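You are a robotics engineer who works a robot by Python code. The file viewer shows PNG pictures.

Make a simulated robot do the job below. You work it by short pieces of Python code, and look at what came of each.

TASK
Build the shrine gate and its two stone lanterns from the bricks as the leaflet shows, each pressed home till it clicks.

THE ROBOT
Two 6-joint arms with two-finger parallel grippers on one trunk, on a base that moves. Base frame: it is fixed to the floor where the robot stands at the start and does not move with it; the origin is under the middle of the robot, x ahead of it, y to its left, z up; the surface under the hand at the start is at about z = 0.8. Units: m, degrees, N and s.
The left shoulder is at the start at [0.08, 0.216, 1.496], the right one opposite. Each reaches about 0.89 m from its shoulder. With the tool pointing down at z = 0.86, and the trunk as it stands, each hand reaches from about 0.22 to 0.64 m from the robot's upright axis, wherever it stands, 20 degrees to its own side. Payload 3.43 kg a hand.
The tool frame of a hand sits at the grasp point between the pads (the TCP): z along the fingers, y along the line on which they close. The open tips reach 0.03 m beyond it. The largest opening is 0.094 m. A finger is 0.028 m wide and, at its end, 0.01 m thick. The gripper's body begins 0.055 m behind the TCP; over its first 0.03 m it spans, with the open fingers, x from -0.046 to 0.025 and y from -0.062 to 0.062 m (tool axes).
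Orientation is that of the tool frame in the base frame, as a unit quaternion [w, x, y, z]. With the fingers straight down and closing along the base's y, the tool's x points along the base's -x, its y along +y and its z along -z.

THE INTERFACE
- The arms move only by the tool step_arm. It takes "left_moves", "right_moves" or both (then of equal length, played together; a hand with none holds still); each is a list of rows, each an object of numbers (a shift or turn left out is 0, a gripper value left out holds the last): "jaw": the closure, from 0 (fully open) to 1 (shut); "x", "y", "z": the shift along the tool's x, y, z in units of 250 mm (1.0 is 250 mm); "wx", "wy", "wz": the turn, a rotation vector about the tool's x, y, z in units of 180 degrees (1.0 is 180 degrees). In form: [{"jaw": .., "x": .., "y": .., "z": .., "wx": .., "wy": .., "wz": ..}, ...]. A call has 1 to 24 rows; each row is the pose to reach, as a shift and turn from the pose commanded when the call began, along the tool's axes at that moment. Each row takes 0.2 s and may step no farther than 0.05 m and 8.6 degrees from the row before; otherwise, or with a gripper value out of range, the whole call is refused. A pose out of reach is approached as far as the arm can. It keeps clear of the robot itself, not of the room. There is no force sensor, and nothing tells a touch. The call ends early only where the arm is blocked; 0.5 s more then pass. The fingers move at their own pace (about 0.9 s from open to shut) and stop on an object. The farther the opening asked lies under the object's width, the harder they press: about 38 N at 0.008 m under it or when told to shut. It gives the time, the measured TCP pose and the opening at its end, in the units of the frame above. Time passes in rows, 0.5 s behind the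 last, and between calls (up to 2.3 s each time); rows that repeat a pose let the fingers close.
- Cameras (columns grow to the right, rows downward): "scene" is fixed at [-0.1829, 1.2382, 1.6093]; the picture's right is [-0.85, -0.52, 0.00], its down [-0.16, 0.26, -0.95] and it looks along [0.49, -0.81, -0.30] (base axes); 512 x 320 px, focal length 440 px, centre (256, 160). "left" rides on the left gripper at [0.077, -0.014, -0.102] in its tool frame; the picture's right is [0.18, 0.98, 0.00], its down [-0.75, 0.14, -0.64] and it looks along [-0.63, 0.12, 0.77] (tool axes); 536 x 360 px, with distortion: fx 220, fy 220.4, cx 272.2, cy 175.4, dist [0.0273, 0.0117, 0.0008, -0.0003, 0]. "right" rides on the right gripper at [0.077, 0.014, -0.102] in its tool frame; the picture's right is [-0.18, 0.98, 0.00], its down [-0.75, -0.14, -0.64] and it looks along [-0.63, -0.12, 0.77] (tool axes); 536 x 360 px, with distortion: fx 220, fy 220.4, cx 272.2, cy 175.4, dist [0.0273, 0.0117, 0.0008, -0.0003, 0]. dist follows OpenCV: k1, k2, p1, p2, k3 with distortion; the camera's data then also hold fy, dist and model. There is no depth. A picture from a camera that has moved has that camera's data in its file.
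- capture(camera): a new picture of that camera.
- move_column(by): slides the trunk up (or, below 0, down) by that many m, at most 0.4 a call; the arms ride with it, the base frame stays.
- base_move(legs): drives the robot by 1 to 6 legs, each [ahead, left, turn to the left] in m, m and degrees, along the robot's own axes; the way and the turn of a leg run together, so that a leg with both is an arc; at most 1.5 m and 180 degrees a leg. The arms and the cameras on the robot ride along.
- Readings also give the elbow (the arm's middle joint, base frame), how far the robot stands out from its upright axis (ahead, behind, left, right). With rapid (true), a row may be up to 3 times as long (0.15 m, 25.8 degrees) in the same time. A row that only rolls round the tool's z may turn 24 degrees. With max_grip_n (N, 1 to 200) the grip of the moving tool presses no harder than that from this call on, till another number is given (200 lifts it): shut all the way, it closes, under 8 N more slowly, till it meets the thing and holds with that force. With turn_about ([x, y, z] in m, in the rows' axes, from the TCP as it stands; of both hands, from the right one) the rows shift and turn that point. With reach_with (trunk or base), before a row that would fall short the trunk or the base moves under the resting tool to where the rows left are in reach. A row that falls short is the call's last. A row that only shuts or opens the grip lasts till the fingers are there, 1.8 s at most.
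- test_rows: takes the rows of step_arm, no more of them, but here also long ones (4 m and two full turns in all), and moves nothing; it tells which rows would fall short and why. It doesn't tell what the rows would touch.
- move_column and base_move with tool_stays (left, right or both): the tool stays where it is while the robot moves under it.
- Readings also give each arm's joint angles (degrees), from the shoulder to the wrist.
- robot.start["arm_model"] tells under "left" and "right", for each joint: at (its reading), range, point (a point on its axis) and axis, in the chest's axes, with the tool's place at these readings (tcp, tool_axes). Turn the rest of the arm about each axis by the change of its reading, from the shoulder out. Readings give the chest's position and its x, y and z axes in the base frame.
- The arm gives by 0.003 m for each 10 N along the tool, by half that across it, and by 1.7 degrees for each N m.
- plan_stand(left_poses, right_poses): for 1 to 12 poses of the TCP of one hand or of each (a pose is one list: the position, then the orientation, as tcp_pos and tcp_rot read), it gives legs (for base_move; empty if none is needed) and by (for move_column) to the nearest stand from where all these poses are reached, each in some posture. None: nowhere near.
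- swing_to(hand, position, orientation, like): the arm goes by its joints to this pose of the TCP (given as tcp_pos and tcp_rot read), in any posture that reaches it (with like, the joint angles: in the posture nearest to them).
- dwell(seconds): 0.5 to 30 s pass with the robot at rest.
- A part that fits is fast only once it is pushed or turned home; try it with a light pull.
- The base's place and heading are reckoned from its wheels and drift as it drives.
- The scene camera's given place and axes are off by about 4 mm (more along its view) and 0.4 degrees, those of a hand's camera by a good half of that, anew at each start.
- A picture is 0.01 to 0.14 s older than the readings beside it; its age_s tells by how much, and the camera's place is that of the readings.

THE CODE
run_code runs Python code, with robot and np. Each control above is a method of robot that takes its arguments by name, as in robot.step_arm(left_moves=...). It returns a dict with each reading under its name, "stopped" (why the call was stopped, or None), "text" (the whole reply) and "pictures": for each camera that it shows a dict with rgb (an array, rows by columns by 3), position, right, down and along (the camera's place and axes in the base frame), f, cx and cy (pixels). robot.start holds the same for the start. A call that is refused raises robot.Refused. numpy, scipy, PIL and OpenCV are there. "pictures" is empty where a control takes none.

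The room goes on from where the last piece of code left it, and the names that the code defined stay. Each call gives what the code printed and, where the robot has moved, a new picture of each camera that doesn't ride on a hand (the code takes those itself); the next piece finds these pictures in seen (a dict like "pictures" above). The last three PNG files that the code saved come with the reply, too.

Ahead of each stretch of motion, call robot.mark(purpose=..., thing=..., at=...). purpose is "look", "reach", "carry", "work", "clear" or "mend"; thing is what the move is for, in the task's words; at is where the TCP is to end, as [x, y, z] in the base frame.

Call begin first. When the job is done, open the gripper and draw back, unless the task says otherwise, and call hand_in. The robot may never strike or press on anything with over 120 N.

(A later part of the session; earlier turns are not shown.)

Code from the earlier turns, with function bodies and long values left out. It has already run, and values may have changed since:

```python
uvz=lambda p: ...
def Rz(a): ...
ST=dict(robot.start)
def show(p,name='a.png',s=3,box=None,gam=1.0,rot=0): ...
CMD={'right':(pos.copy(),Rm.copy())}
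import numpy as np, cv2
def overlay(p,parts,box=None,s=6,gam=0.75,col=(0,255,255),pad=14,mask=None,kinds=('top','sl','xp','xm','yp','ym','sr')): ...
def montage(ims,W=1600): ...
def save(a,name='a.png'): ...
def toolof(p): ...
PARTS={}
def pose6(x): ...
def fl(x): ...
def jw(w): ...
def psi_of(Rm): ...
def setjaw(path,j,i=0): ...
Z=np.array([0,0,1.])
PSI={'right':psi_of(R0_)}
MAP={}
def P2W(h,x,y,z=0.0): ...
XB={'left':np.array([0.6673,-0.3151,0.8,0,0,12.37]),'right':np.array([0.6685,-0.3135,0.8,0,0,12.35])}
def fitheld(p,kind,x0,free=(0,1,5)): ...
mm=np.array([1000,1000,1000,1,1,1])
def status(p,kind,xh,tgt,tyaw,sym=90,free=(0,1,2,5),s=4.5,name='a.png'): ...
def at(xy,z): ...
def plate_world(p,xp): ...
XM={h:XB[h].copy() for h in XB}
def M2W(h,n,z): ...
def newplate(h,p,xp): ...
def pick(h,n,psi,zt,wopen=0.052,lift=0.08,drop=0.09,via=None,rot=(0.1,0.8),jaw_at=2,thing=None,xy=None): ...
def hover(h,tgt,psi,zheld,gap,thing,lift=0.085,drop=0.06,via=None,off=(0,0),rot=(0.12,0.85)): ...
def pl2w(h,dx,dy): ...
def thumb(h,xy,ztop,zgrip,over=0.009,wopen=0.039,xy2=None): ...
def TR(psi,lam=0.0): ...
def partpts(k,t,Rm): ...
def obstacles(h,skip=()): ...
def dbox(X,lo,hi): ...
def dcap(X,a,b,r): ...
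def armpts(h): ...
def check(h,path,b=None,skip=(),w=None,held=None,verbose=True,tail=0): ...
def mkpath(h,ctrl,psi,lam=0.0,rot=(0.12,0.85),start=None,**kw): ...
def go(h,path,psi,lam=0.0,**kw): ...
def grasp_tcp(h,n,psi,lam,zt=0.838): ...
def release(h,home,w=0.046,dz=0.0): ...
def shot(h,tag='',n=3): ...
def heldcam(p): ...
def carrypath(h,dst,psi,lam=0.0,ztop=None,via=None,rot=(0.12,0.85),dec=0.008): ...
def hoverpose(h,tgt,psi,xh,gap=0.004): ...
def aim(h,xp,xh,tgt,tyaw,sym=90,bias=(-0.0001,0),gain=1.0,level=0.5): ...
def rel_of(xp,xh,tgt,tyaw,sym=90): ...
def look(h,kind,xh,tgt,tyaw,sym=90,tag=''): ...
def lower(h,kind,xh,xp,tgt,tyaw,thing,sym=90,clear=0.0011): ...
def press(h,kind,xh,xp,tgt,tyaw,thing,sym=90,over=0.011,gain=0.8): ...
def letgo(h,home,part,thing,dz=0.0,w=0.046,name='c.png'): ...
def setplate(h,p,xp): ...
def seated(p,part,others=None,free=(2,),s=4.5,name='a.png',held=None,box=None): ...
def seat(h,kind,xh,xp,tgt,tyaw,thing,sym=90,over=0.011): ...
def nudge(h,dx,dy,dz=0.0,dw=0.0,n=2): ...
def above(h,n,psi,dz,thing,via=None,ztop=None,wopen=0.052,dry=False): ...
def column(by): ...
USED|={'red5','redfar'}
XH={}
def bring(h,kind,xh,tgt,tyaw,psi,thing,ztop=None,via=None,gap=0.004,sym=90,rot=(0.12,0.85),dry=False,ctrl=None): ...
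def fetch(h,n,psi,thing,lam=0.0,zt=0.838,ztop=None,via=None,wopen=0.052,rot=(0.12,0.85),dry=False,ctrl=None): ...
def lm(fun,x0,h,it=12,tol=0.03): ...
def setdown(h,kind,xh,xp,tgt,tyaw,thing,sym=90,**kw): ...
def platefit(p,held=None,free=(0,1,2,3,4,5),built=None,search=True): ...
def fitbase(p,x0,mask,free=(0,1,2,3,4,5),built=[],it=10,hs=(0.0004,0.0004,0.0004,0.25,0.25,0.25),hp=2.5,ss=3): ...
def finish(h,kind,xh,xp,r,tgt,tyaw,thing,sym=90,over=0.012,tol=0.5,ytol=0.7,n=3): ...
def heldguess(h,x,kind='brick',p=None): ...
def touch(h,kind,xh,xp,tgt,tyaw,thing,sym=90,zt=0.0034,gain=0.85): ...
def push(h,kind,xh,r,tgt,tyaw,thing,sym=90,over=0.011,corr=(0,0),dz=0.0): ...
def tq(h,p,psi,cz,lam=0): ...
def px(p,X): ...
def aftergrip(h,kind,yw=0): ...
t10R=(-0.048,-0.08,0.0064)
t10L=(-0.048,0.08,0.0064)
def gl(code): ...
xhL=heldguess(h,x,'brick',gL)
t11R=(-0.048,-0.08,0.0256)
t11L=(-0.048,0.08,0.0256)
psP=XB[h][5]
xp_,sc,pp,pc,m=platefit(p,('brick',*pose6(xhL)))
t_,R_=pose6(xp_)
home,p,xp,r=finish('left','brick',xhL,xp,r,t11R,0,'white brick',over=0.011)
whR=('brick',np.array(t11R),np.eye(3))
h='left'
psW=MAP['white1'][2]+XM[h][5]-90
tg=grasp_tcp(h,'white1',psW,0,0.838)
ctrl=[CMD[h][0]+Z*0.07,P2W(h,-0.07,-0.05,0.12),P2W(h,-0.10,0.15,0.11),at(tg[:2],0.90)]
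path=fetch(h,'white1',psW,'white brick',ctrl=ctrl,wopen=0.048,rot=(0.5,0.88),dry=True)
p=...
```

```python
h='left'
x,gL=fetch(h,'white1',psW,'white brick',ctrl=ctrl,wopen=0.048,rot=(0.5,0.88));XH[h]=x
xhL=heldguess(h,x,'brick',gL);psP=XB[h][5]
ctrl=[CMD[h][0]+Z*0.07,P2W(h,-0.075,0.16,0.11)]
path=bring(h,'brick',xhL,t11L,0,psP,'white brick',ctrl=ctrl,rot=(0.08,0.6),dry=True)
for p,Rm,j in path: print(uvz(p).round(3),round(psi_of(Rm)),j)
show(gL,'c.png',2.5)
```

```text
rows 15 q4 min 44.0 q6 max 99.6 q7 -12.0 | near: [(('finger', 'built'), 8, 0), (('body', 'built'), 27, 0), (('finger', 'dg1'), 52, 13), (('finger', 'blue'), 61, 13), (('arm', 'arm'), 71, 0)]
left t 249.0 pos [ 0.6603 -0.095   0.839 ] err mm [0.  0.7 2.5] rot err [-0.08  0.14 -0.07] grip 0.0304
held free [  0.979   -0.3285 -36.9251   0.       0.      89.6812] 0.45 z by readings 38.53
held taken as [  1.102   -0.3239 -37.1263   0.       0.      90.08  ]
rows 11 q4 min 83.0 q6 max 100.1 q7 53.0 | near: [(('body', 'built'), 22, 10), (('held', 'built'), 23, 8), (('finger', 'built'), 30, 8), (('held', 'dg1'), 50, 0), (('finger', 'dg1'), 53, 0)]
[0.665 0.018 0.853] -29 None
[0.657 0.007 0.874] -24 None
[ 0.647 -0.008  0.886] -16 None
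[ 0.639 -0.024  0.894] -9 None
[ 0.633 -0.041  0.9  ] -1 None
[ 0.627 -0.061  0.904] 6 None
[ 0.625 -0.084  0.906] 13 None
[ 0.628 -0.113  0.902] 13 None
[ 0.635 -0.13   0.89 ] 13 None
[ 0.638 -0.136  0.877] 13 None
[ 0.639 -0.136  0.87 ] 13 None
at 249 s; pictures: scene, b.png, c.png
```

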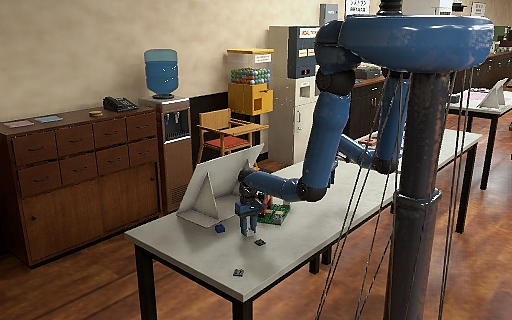

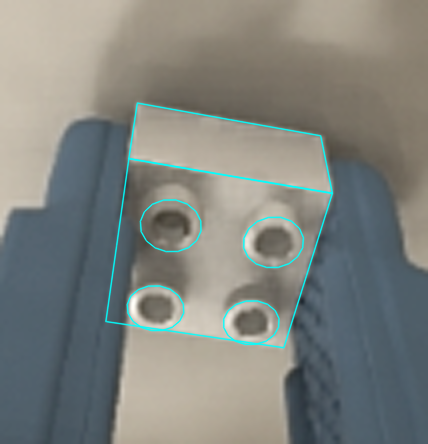

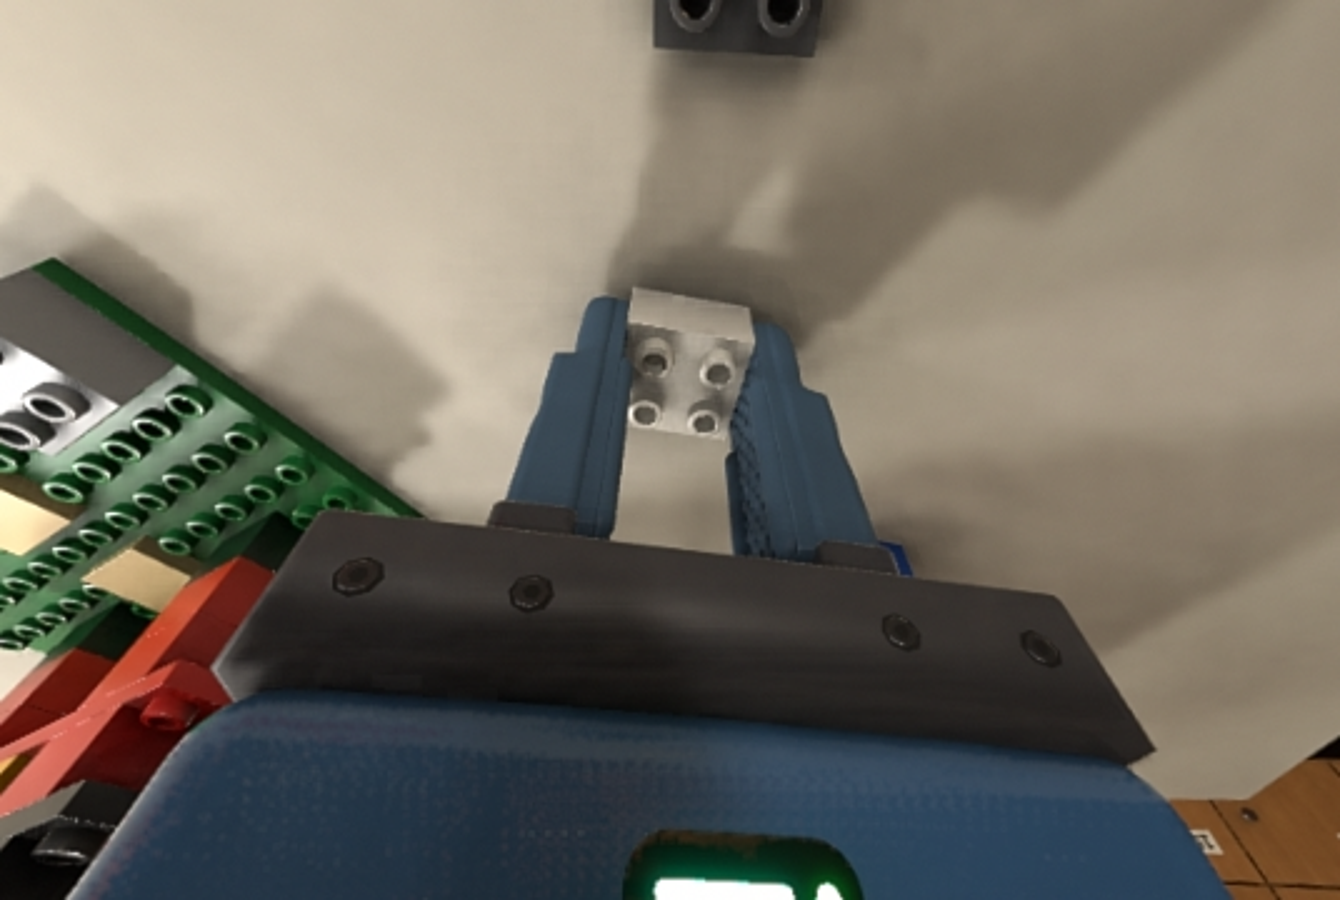

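```python
p,xp,r,xf=bring('left','brick',xhL,t11L,0,psP,'white brick',ctrl=ctrl,rot=(0.08,0.6))
xp_,sc,pp,pc,m=platefit(p,('brick',*pose6(xhL)))
t_,R_=pose6(xp_)
save(overlay(pc,[('brick',t_+R_@np.array(t10L),R_),('brick',*pose6(xhL))],box=(0,50,436,330),s=3.5))
```

```text
rows 11 q4 min 83.0 q6 max 100.1 q7 53.0 | near: [(('body', 'built'), 22, 10), (('held', 'built'), 23, 8), (('finger', 'built'), 30, 8), (('held', 'dg1'), 50, 0), (('finger', 'dg1'), 53, 0)]
left t 251.6 pos [ 0.6061 -0.2458  0.8687] err mm [ 0.6 -0.8 -0.9] rot err [ 0.03 -0.23 -0.09] grip 0.0304
held over plate [  0.7289  -0.3135 -36.5082   0.       0.      89.9192] 0.31 before [  1.102   -0.3239 -37.1263   0.       0.      90.08  ]
hover rel mm [-0.04  0.32  7.67] yaw -0.22 tilt [-0.25  0.37] fit 0.4 plate [ 0.6714 -0.3139  0.8012 13.2393]
at 252 s; pictures: scene, a.png
```

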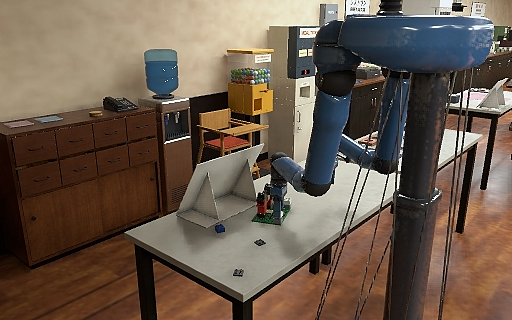

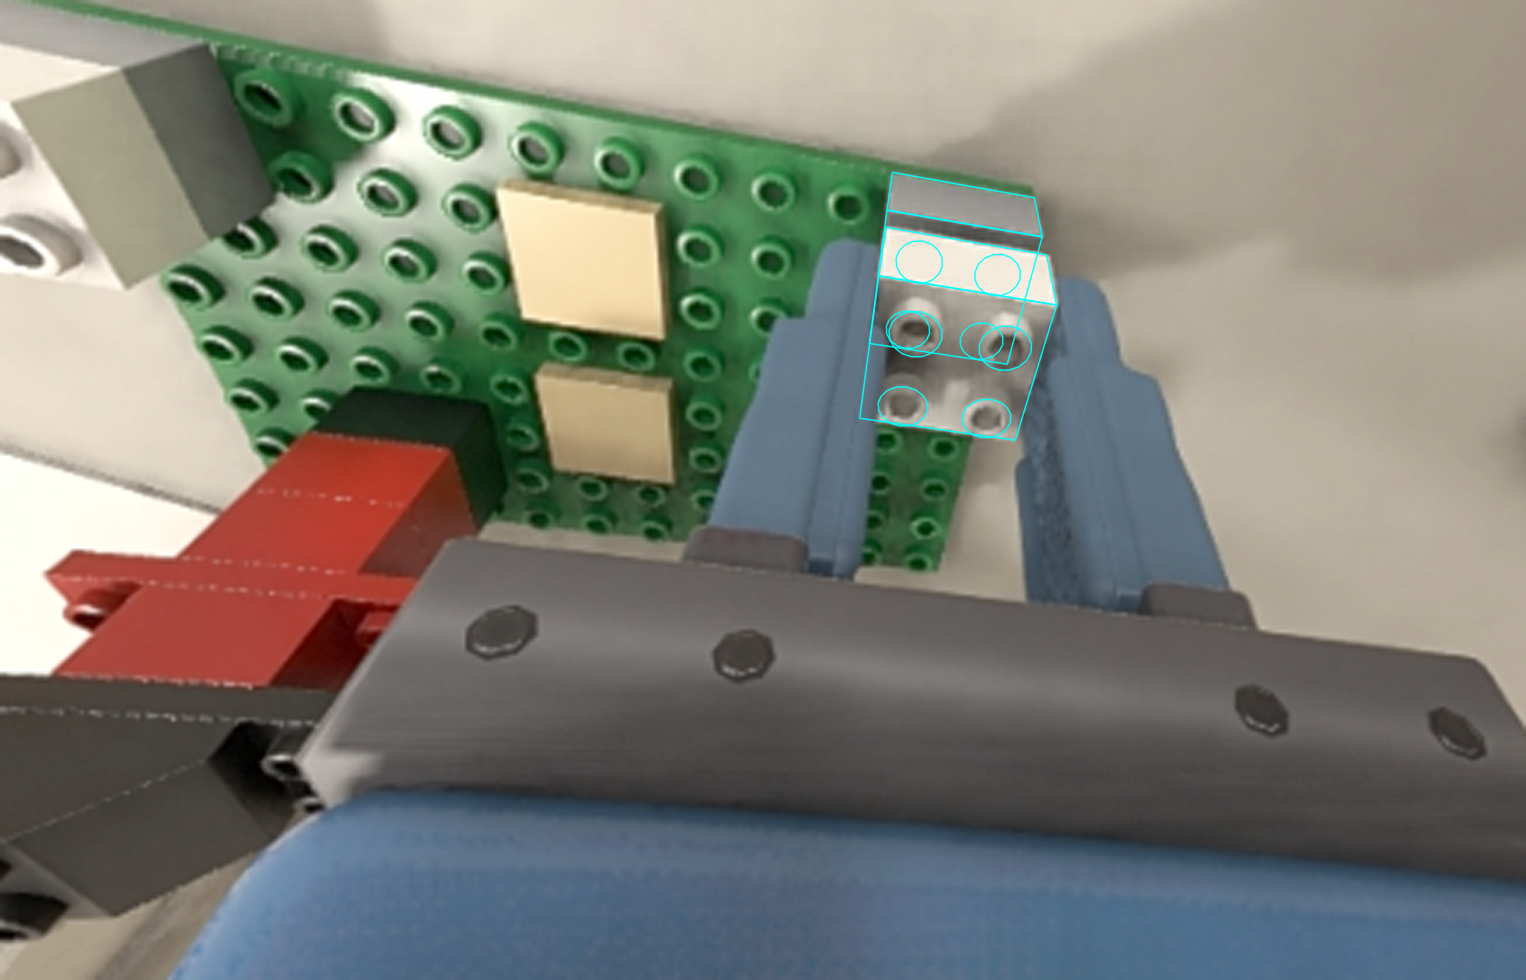

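```python
x0=xhL.copy();x0[0]=0.00085;x0[2]=-0.0367
x1=fitheld(p,'brick',x0)[0];print(x1*mm);xhL=x1;xhL[5]=90.0
home,p,xp,r=touch('left','brick',xhL,xp,t11L,0,'white brick',gain=0.95,zt=0.0038)
home,p,xp,r=finish('left','brick',xhL,xp,r,t11L,0,'white brick',over=0.011)
```

```text
[  0.8274  -0.3022 -36.7      0.       0.      89.8577]
  shift mm [ 0.3613 -0.3333 -7.4757] turn 0.13 tilt [-0.25  0.37]
left t 252.2 pos [ 0.6067 -0.2455  0.8679] err mm [ 0.8 -0.2  1.9] rot err [ 0.03 -0.23 -0.22] grip 0.0304
touch rel mm [0.61 1.11 4.65] yaw -0.16 tilt [-0.23  0.32] fit 0.41 plate [ 0.6711 -0.3129  0.799  13.2191]
   error [0.06 1.16] -0.16
left t 253.0 pos [ 0.607  -0.246   0.8665] err mm [0.9 0.2 1. ] rot err [ 0.03 -0.23 -0.22] grip 0.0304
slid rel mm [ 0.55 -0.24  4.16] yaw -0.21 tilt [-0.15  0.38] fit 0.4 plate [ 0.6715 -0.3121  0.8001 13.2763]
   error [ 0.2  -0.19] -0.21
left t 254.1 pos [ 0.6066 -0.2454  0.8613] err mm [ 0.7  0.8 11.3] rot err [-0.09 -0.24 -0.35] grip 0.0304
pressed rel mm [ 0.07 -0.19  0.05] yaw -0.02 tilt [-0.    0.67] fit 0.4 plate [ 0.671  -0.3133  0.8002 13.1752]
at 254 s; pictures: scene, a.png
```

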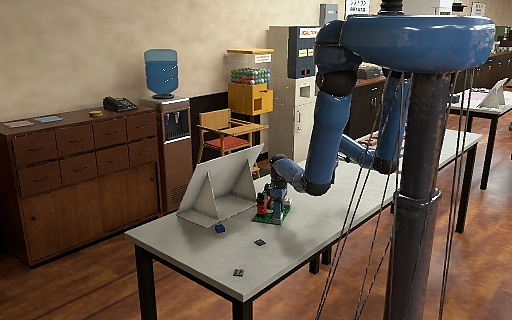

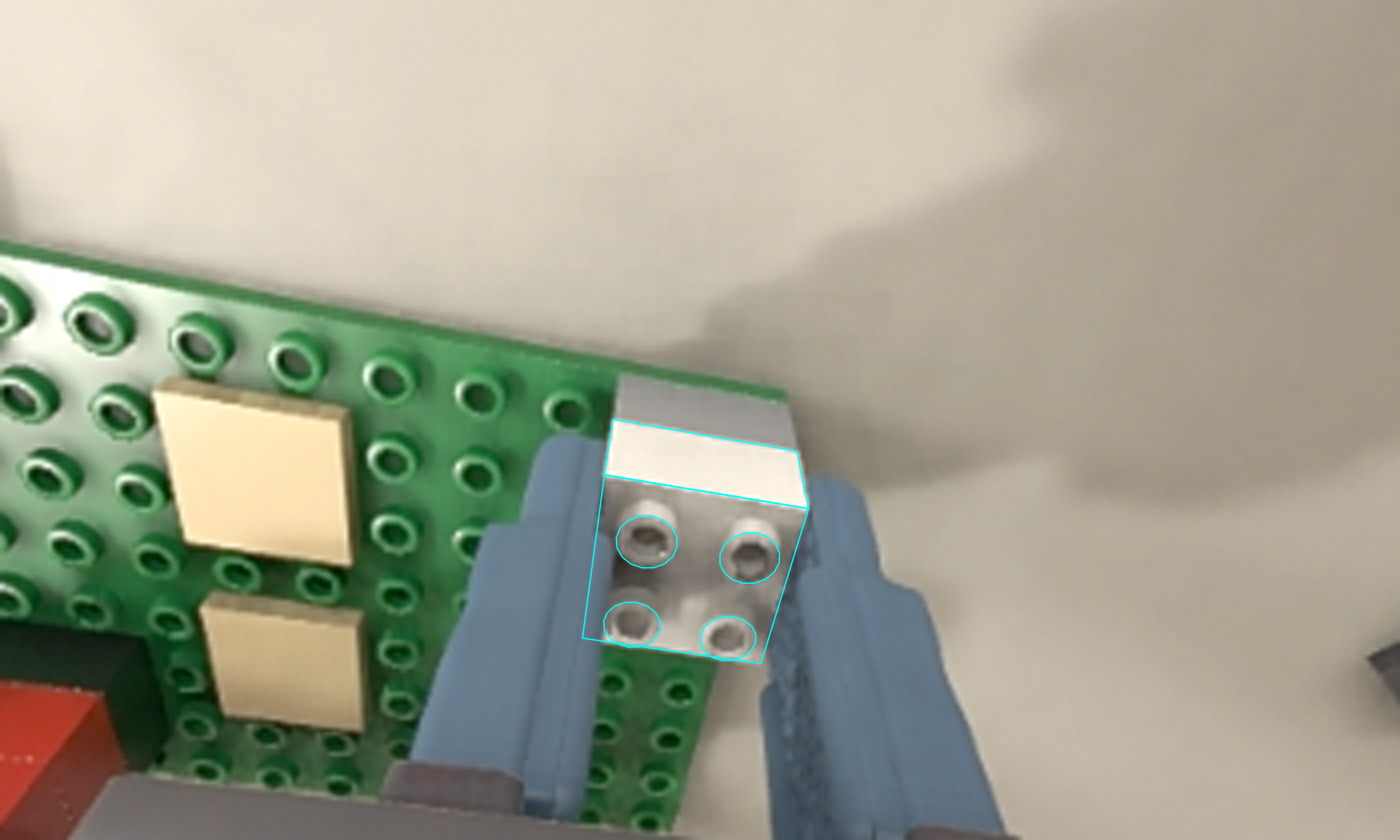

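```python
whL=('brick',np.array(t11L),np.eye(3))
o=letgo('left',home,whL,'white brick',dz=0.0003)
def fetchthin(h,n,psi,thing,ctrl,rot,wopen=0.05):
    tg=grasp_tcp(h,n,psi,0,0.8316);dst=tg+Z*0.014
    path=setjaw(mkpath(h,[CMD[h][0]]+ctrl+[dst+Z*0.04,dst],psi,0,rot,dec=0.012),jw(wopen),2)
    assert check(h,path,skip=(n,))
    robot.mark(purpose='reach',thing=thing,at=fl(tg))
    go(h,path,psi,0)
    p=shot(h,'over '+n);zr=(toolof(p)[0][2]+ST[h+'_tcp_pos'][2])/2-0.8
    x,sc,pt=fitheld(p,PARTS[n]['kind'],[0,0,-zr,0,0,0],(0,1,2,5));print(n,x*mm,round(sc,2),'z by readings',zr)
    save(overlay(heldcam(p),[pt],s=5,pad=40),'b.png');return x,zr
h='left';psD=MAP['dg1'][2]+XM[h][5];print(PARTS['dg1'],PARTS['dg2'])
x,zr=fetchthin(h,'dg1',psD,'dark-grey plate',[CMD[h][0]+Z*0.075,P2W(h,-0.075,0.17,0.11)],(0.35,0.88))
```

```text
left t 255.1 pos [ 0.6067 -0.247   0.8614] err mm [ 0.8 -0.8  0.1] rot err [ 0.03 -0.23 -0.35] grip 0.0465
seated brick height over home mm -0.17 fit 0.31 | tcp in plate [-49.4  80.2  61.4] 0.4
plate [ 0.6717 -0.3143 13.2219]
{'kind': 'plate', 'x': array([  0.5829,  -0.0574, -21.2981])} {'kind': 'plate', 'x': array([ 0.5371,  0.1614, 24.3899])}
rows 9 q4 min 86.0 q6 max 100.8 q7 -7.0 | near: [(('finger', 'built'), 5, 0), (('body', 'built'), 26, 0), (('body', 'blue'), 141, 8), (('finger', 'blue'), 148, 8), (('finger', 'dg2'), 166, 8)]
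left t 257.3 pos [ 0.5837 -0.0591  0.8437] err mm [-1.2  0.3 -0.4] rot err [0.06 0.34 0.02] grip 0.0502
dg1 [  0.3863   1.409  -44.4409   0.       0.      -0.49  ] 0.3 z by readings 0.04365004112902637
at 257 s; pictures: scene, c.png, b.png
```

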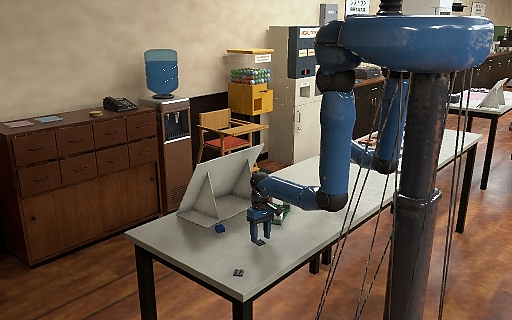

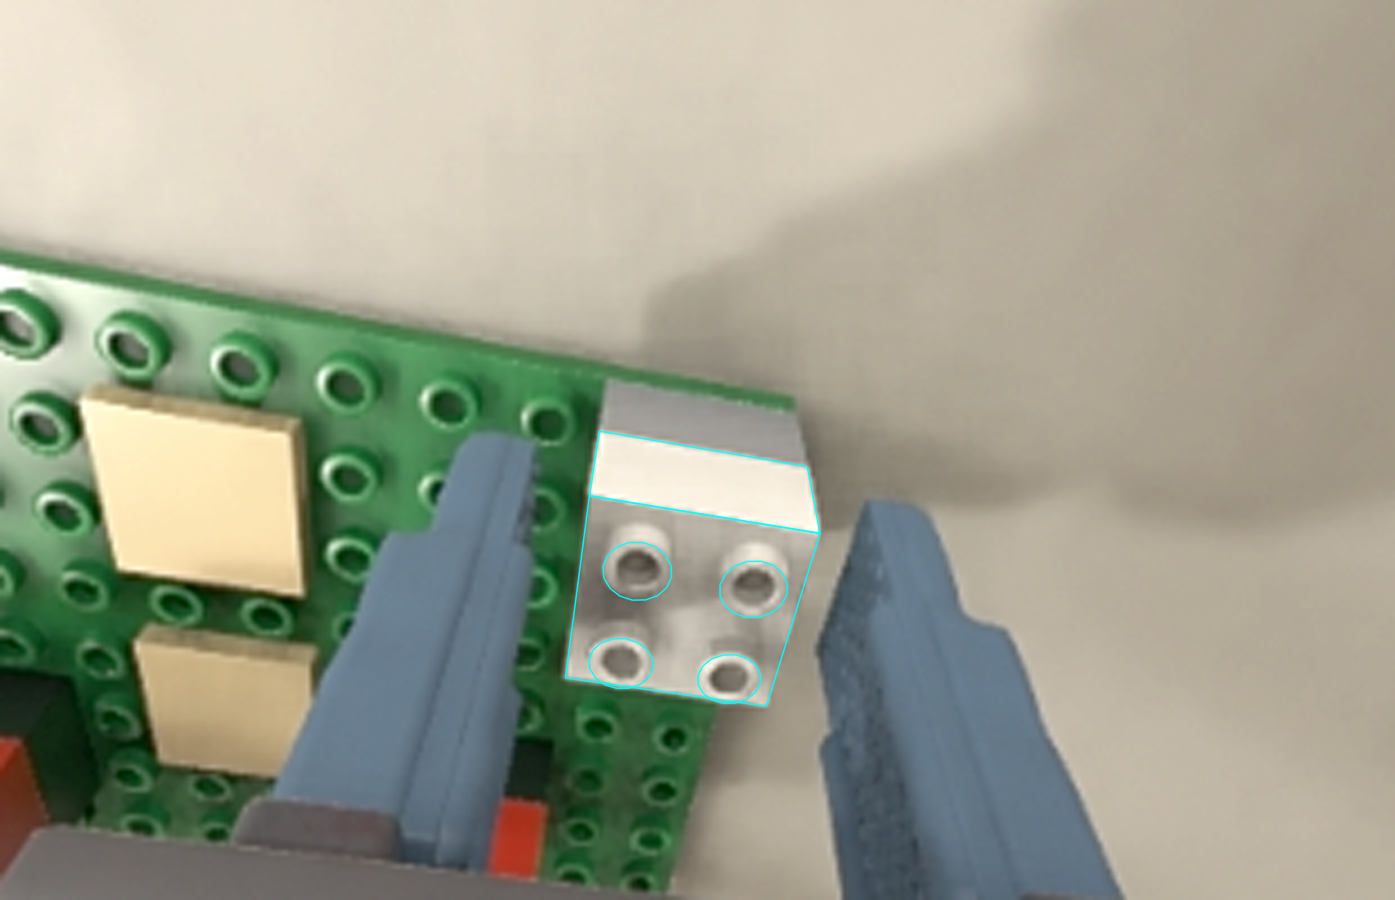

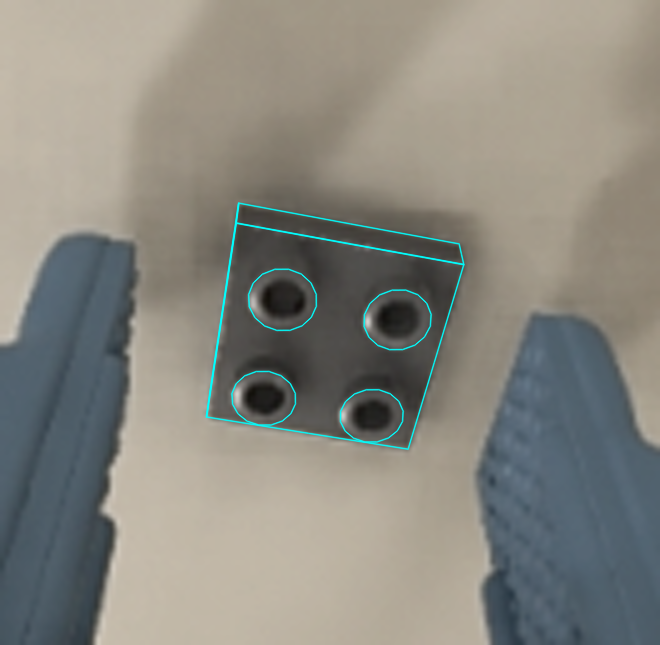

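```python
def gripthin(h,n,x,zr):
    ps=PSI[h];d=0.5*(zr+(-x[2]-0.0005))-0.0314
    tg2=CMD[h][0]+Rz(ps)@[x[0]-0.0003,x[1]+0.0002,0]-Z*d;Rm=TR(ps)
    go(h,[(tg2+Z*0.004,Rm,None),(tg2,Rm,None),(tg2,Rm,1.0)],ps,0);USED.add(n)
    assert 0.027<ST[h+'_grip_width']<0.034
    return aftergrip(h,PARTS[n]['kind'])
h='left';x,gL=gripthin(h,'dg1',x,zr);xhL=heldguess(h,x,'plate',gL)
t12R=(-0.048,-0.08,0.0448);t12L=(-0.048,0.08,0.0448);psP=XB[h][5]
ctrl=[CMD[h][0]+Z*0.09,P2W(h,-0.085,0.13,0.13),P2W(h,-0.07,-0.04,0.125)]
path=bring(h,'plate',xhL,t12R,0,psP,'dark-grey plate',ctrl=ctrl,rot=(0.05,0.45),dry=True)
for p,Rm,j in path: print(uvz(p).round(3),round(psi_of(Rm)),j)
```

```text
left t 258.6 pos [ 0.5863 -0.0586  0.8326] err mm [ 0.8 -0.6  0.9] rot err [0.04 0.23 0.24] grip 0.0306
held free [ -1.2087  -0.3517 -32.9396   0.       0.       0.2982] 0.44 z by readings 32.94
held taken as [ -1.5195  -0.4263 -32.3382   0.       0.       0.08  ]
rows 13 q4 min 44.0 q6 max 102.4 q7 63.0 | near: [(('held', 'built'), 24, 10), (('finger', 'built'), 26, 10), (('body', 'built'), 29, 12), (('arm', 'arm'), 72, 12), (('body', 'stand'), 119, 10)]
[0.587 0.042 0.849] -21 None
[0.588 0.024 0.876] -17 None
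[ 0.592 -0.007  0.895] -9 None
[ 0.599 -0.042  0.907] -1 None
[ 0.609 -0.082  0.916] 7 None
[ 0.621 -0.124  0.921] 12 None
[ 0.637 -0.165  0.924] 13 None
[ 0.654 -0.205  0.924] 13 None
[ 0.672 -0.239  0.922] 13 None
[ 0.688 -0.264  0.917] 13 None
[ 0.7   -0.28   0.905] 13 None
[ 0.704 -0.284  0.892] 13 None
[ 0.705 -0.284  0.884] 13 None
at 259 s; pictures: scene, b.png
```

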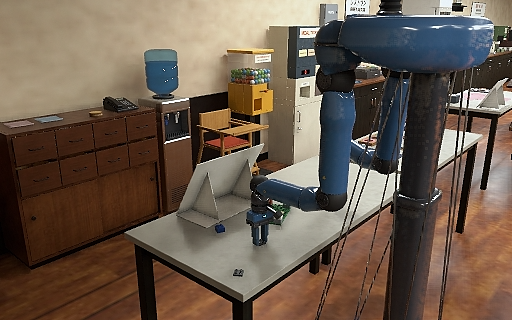

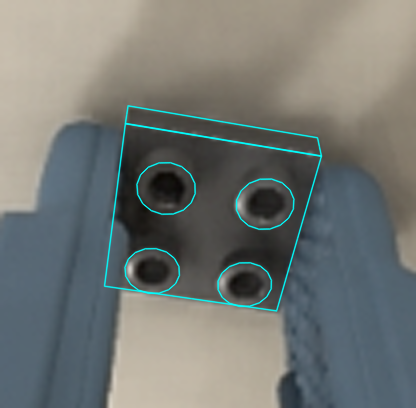

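```python
p,xp,r,xf=bring('left','plate',xhL,t12R,0,psP,'dark-grey plate',ctrl=ctrl,rot=(0.05,0.45))
xp_,sc,pp,pc,m=platefit(p,('plate',*pose6(xhL)))
t_,R_=pose6(xp_)
print('6dof',fitheld(p,'plate',xf,(0,1,2,3,4,5))[0]*mm)
save(overlay(pc,[('brick',t_+R_@np.array(t11R),R_),('plate',*pose6(xhL))],box=(150,50,536,330),s=3.8))
```

```text
rows 13 q4 min 44.0 q6 max 102.4 q7 63.0 | near: [(('held', 'built'), 24, 10), (('finger', 'built'), 26, 10), (('body', 'built'), 29, 12), (('arm', 'arm'), 72, 12), (('body', 'stand'), 119, 10)]
left t 261.6 pos [ 0.6431 -0.4026  0.885 ] err mm [-1.5 -0.2  1. ] rot err [-0.11 -0.01  0.22] grip 0.0306
held over plate [ -3.9781  -0.8065 -29.1123   0.       0.      -0.3606] 0.66 before [ -1.5195  -0.4263 -32.3382   0.       0.       0.08  ]
hover rel mm [-4.11 -0.26  9.54] yaw -0.2 tilt [-0.19  0.29] fit 0.25 plate [ 0.6715 -0.3148  0.8007 13.12  ]
6dof [ -3.3976  -1.2291 -28.9369  -1.5748  -4.9165  -0.9525]
at 262 s; pictures: scene, a.png
```

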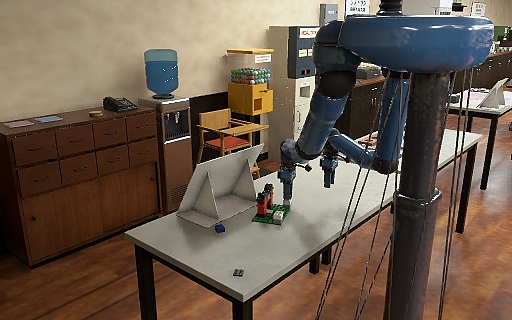

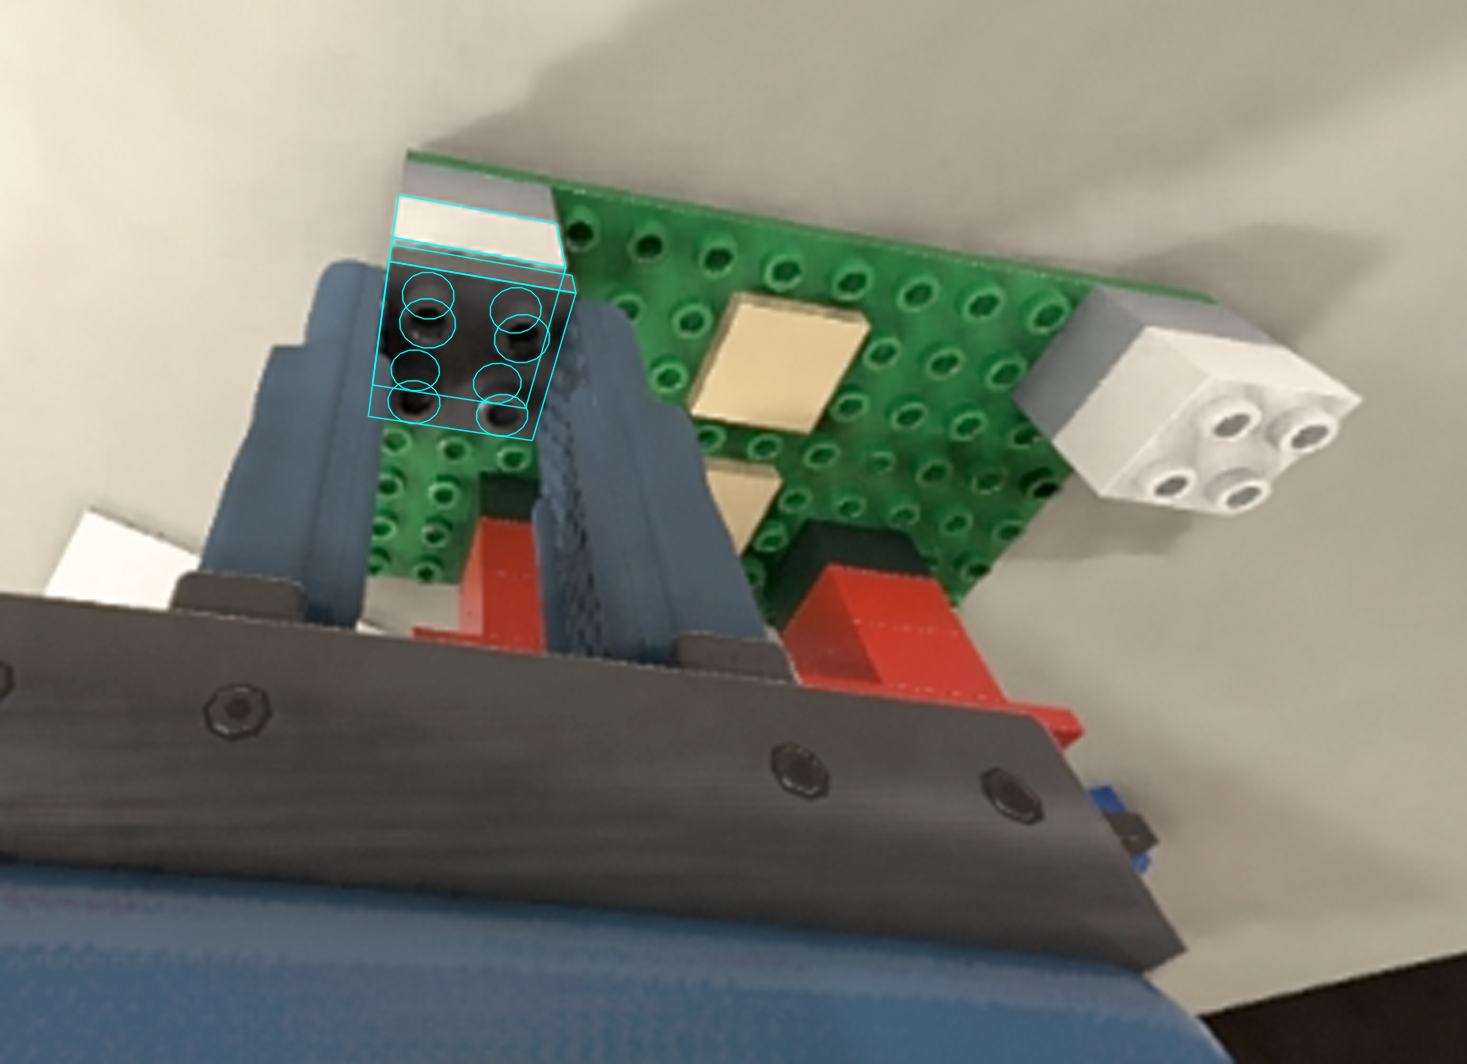

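```python
bx=(235,100,320,180)
a=overlay(heldcam(gL),[('plate',*pose6(xhL))],box=bx,s=8,gam=0.6);b=overlay(heldcam(p),[('plate',*pose6(xhL))],box=bx,s=8,gam=0.6)
save(montage([a,b]),'a.png')
show(gL,'b.png',8,box=bx,gam=0.6);show(p,'c.png',8,box=bx,gam=0.6)
```

```text
at 262 s; pictures: a.png, b.png, c.png
```

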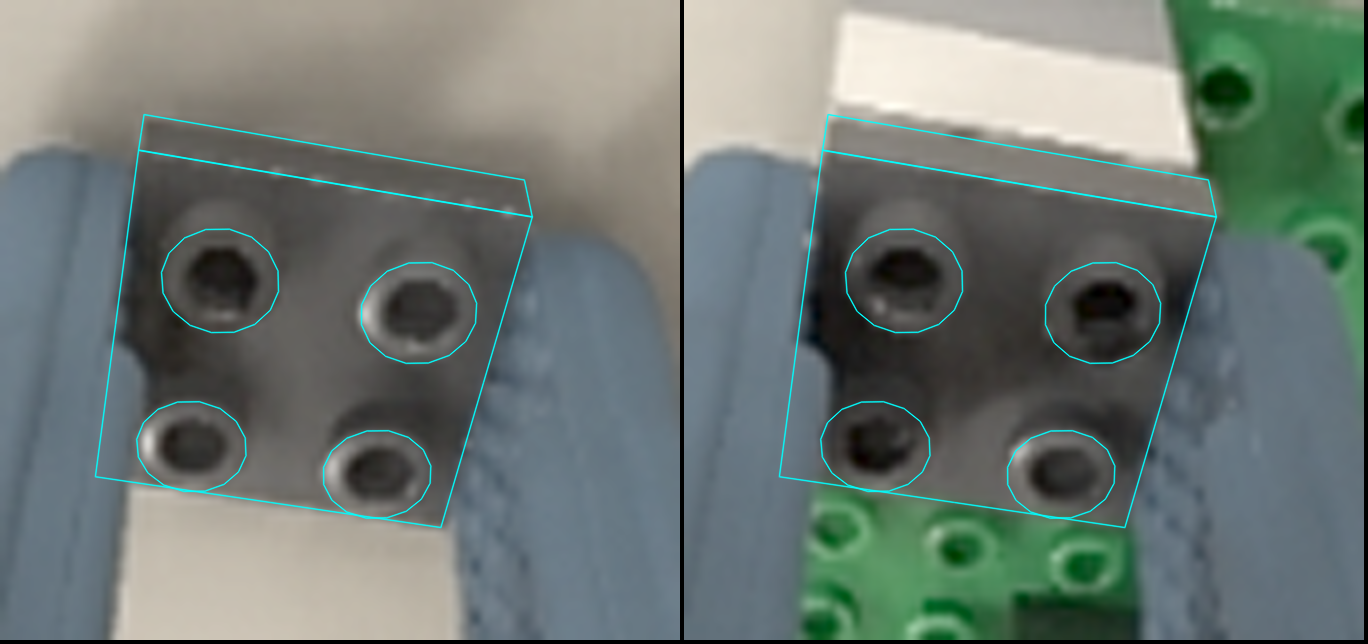

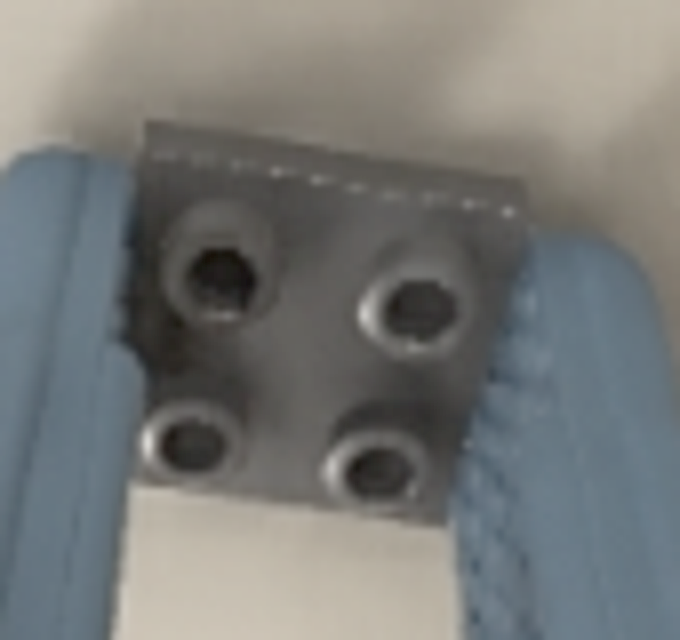

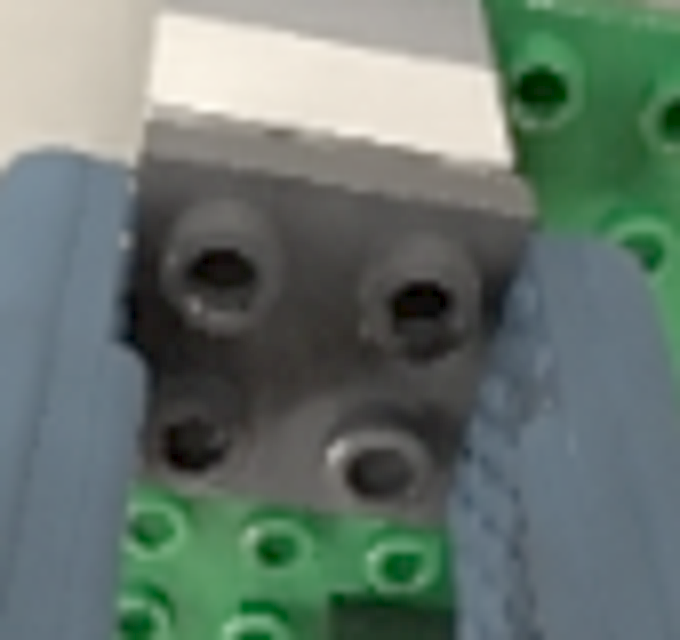

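```python
xhL[1]=-0.00032;xhL[0]=-0.0014
xp=xp_;print(rel_of(xp,xhL,t12R,0,90))
home,p,xp,r=touch('left','plate',xhL,xp,t12R,0,'dark-grey plate',gain=0.95,zt=0.0038)
show(p,'c.png',8,box=bx,gam=0.6)
```

```text
(array([-1.6896,  0.1739,  6.6172]), np.float64(0.19902462886788896))
  shift mm [ 1.9481  0.1813 -6.6157] turn -0.19 tilt [-0.14  0.28]
left t 262.7 pos [ 0.6464 -0.4021  0.8823] err mm [-0.2  0.1  1.1] rot err [0.   0.   0.41] grip 0.0306
touch rel mm [ 0.87 -0.45  3.84] yaw 0.16 tilt [-0.14  0.38] fit 0.24 plate [ 0.6729 -0.3138  0.8001 13.1667]
at 263 s; pictures: scene, c.png
```

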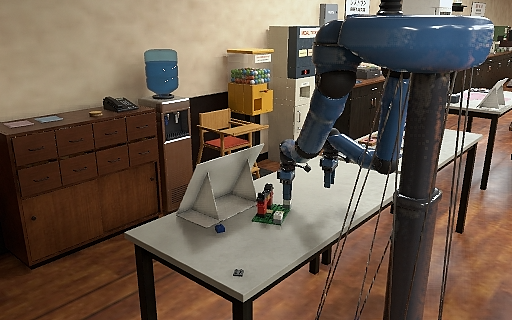

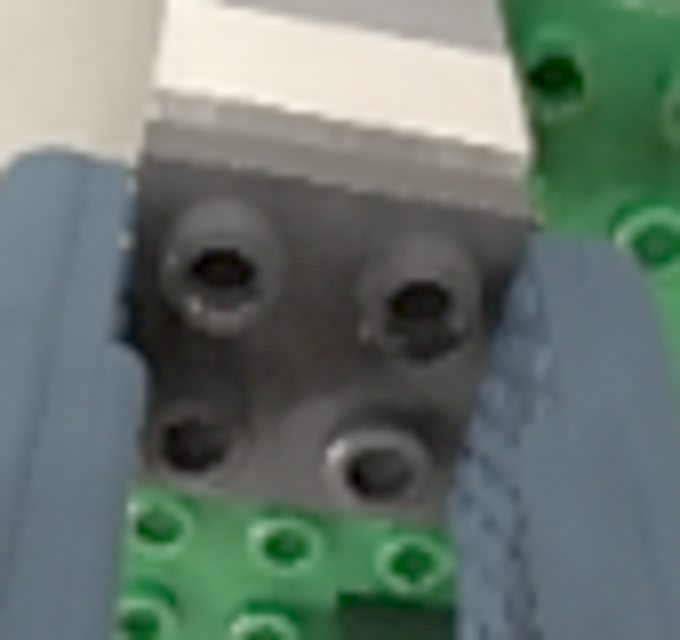

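```python
home,p,xp,r=finish('left','plate',xhL,xp,r,t12R,0,'dark-grey plate',over=0.011)
if p is not None: show(p,'c.png',8,box=bx,gam=0.6)
```

```text
error [ 0.45 -0.4 ] 0.16
left t 263.3 pos [ 0.6467 -0.4022  0.8826] err mm [ 0.6 -0.2  1.4] rot err [0.   0.   0.41] grip 0.0306
slid rel mm [ 0.38 -0.45  4.22] yaw 0.21 tilt [-0.17  0.34] fit 0.26 plate [ 0.6726 -0.3132  0.8015 13.1961]
   error [ 0.03 -0.4 ] 0.21
left t 264.5 pos [ 0.6461 -0.4007  0.8771] err mm [ 0.   1.1 11.4] rot err [-0.23 -0.03  0.41] grip 0.0306
pressed rel mm [ 0.65 -0.04 -1.09] yaw 0.1 tilt [-0.03  0.31] fit 0.24 plate [ 0.6722 -0.3138  0.8009 13.3568]
at 265 s; pictures: scene, a.png, c.png
```

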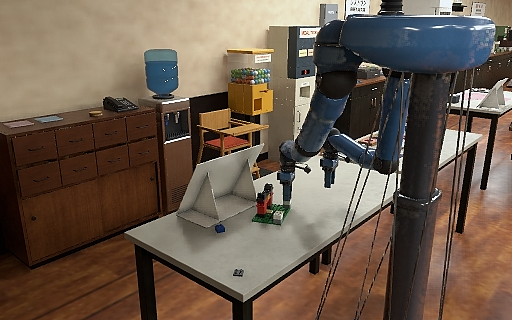

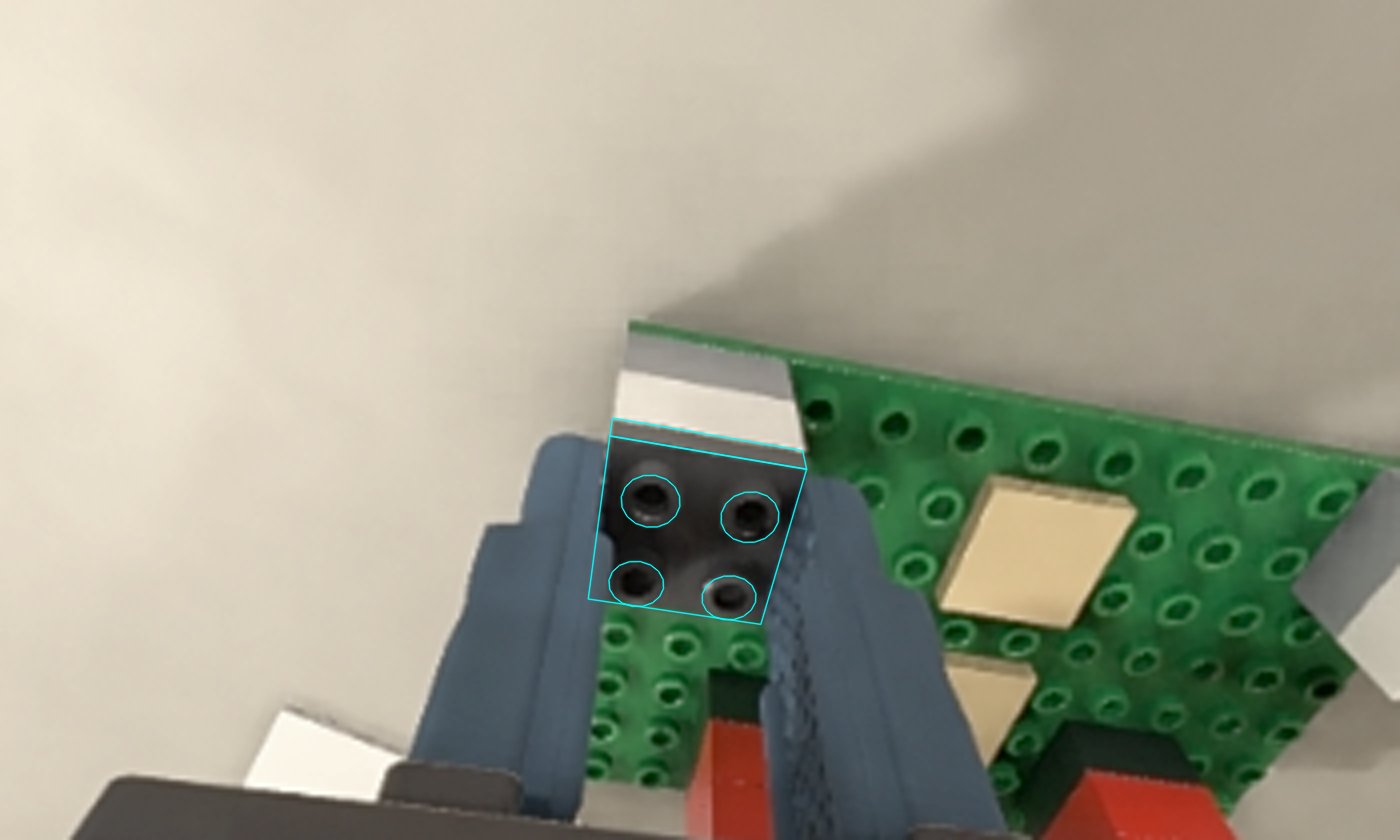

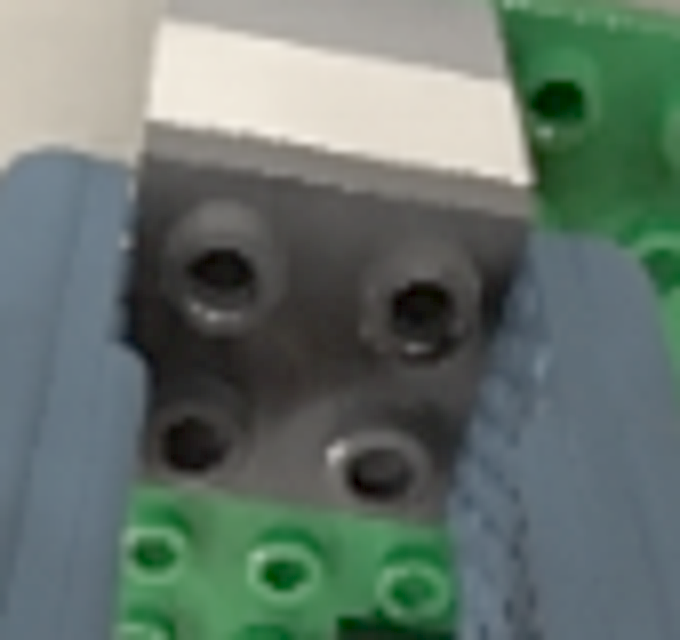

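```python
dgR=('plate',np.array(t12R),np.eye(3))
o=letgo('left',home,dgR,'dark-grey plate',dz=0.0)
h='left';psD=MAP['dg2'][2]+XM[h][5];tg=grasp_tcp(h,'dg2',psD,0,0.8316)
x,zr=fetchthin(h,'dg2',psD,'dark-grey plate',[CMD[h][0]+Z*0.065,P2W(h,-0.08,-0.04,0.13),P2W(h,-0.08,0.2,0.13),at(tg[:2],0.90)],(0.45,0.85))
```

```text
left t 265.4 pos [ 0.6463 -0.3998  0.879 ] err mm [0.2 2.  2.3] rot err [-0.23 -0.03  0.41] grip 0.0458
seated plate height over home mm 0.18 fit 0.44 | tcp in plate [-46.7 -78.8  77.2] 0.27
plate [ 0.6721 -0.3137 13.2334]
rows 16 q4 min 49.0 q6 max 103.8 q7 -6.0 | near: [(('finger', 'built'), 14, 0), (('body', 'built'), 38, 0), (('arm', 'arm'), 71, 0), (('body', 'stand'), 120, 0), (('finger', 'stand'), 141, 0)]
left t 269.0 pos [0.5374 0.161  0.8464] err mm [-1.1  0.5  2.3] rot err [-0.02  0.11 -0.07] grip 0.0497
dg2 [  1.409   -2.8073 -46.387    0.       0.       0.473 ] 0.23 z by readings 0.04644616871816576
at 269 s; pictures: scene, c.png, b.png
```

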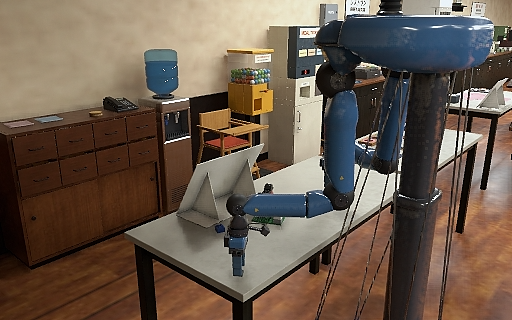

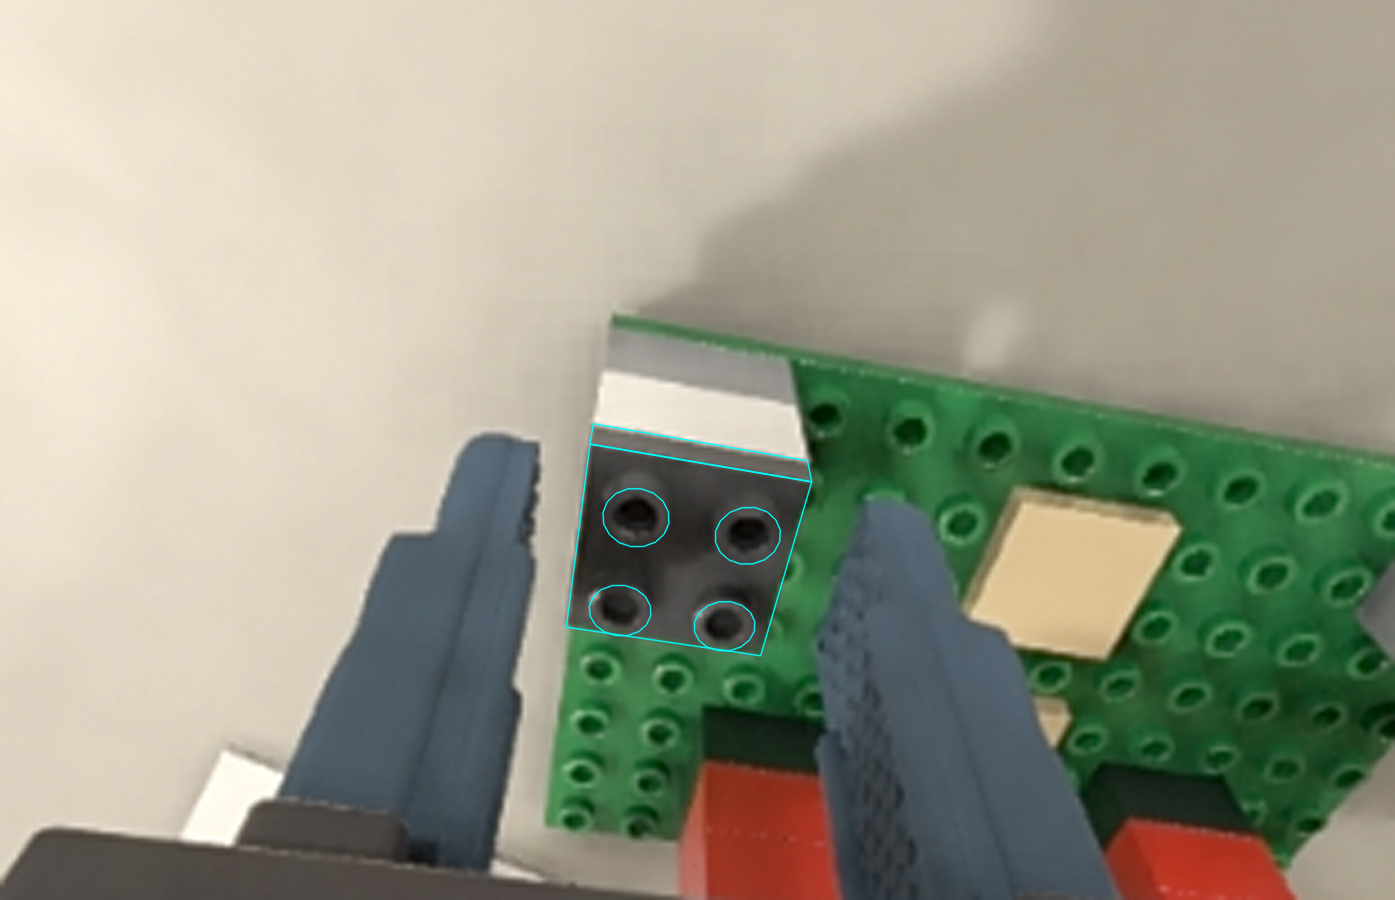

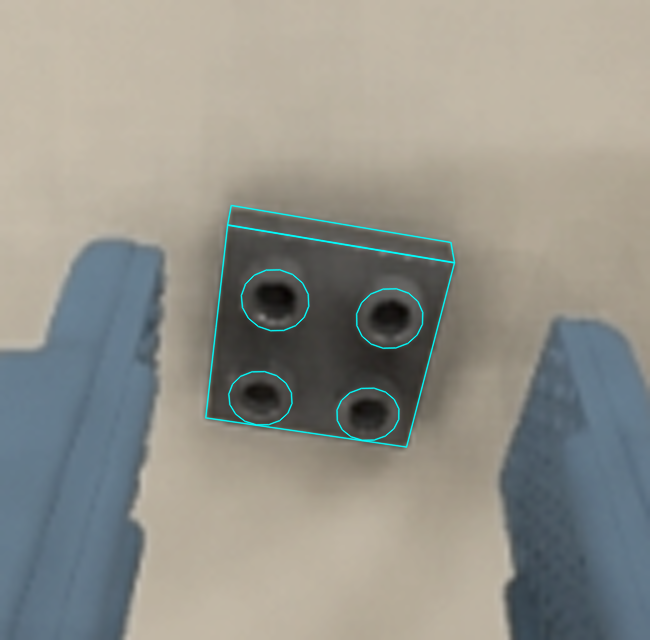

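```python
h='left';x,gL=gripthin(h,'dg2',x,zr+0.0006);xhL=heldguess(h,x,'plate',gL);psP=XB[h][5]
ctrl=[CMD[h][0]+Z*0.08,P2W(h,-0.075,0.2,0.125)]
path=bring(h,'plate',xhL,t12L,0,psP,'dark-grey plate',ctrl=ctrl,rot=(0.1,0.6),dry=True)
for p,Rm,j in path: print(uvz(p).round(3),round(psi_of(Rm)),j)
```

```text
left t 270.7 pos [0.5407 0.1589 0.8297] err mm [0.1 0.3 0.7] rot err [-0.02  0.11 -0.07] grip 0.031
held free [  0.6213   0.0299 -32.091    0.       0.      -0.1953] 0.49 z by readings 30.31
held taken as [ -0.2463  -0.0439 -30.5993   0.       0.       0.08  ]
rows 14 q4 min 86.0 q6 max 103.2 q7 53.0 | near: [(('held', 'built'), 21, 11), (('finger', 'built'), 22, 11), (('body', 'built'), 29, 13), (('body', 'stand'), 181, 12), (('held', 'blue'), 182, 6)]
[0.506 0.246 0.845] 24 None
[0.512 0.222 0.866] 23 None
[0.521 0.185 0.883] 21 None
[0.532 0.146 0.895] 20 None
[0.544 0.106 0.903] 18 None
[0.556 0.066 0.909] 16 None
[0.569 0.026 0.914] 15 None
[ 0.584 -0.013  0.916] 14 None
[ 0.599 -0.052  0.917] 13 None
[ 0.614 -0.086  0.915] 13 None
[ 0.626 -0.112  0.91 ] 13 None
[ 0.636 -0.129  0.901] 13 None
[ 0.64  -0.137  0.89 ] 13 None
[ 0.641 -0.138  0.882] 13 None
at 271 s; pictures: scene, b.png
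```

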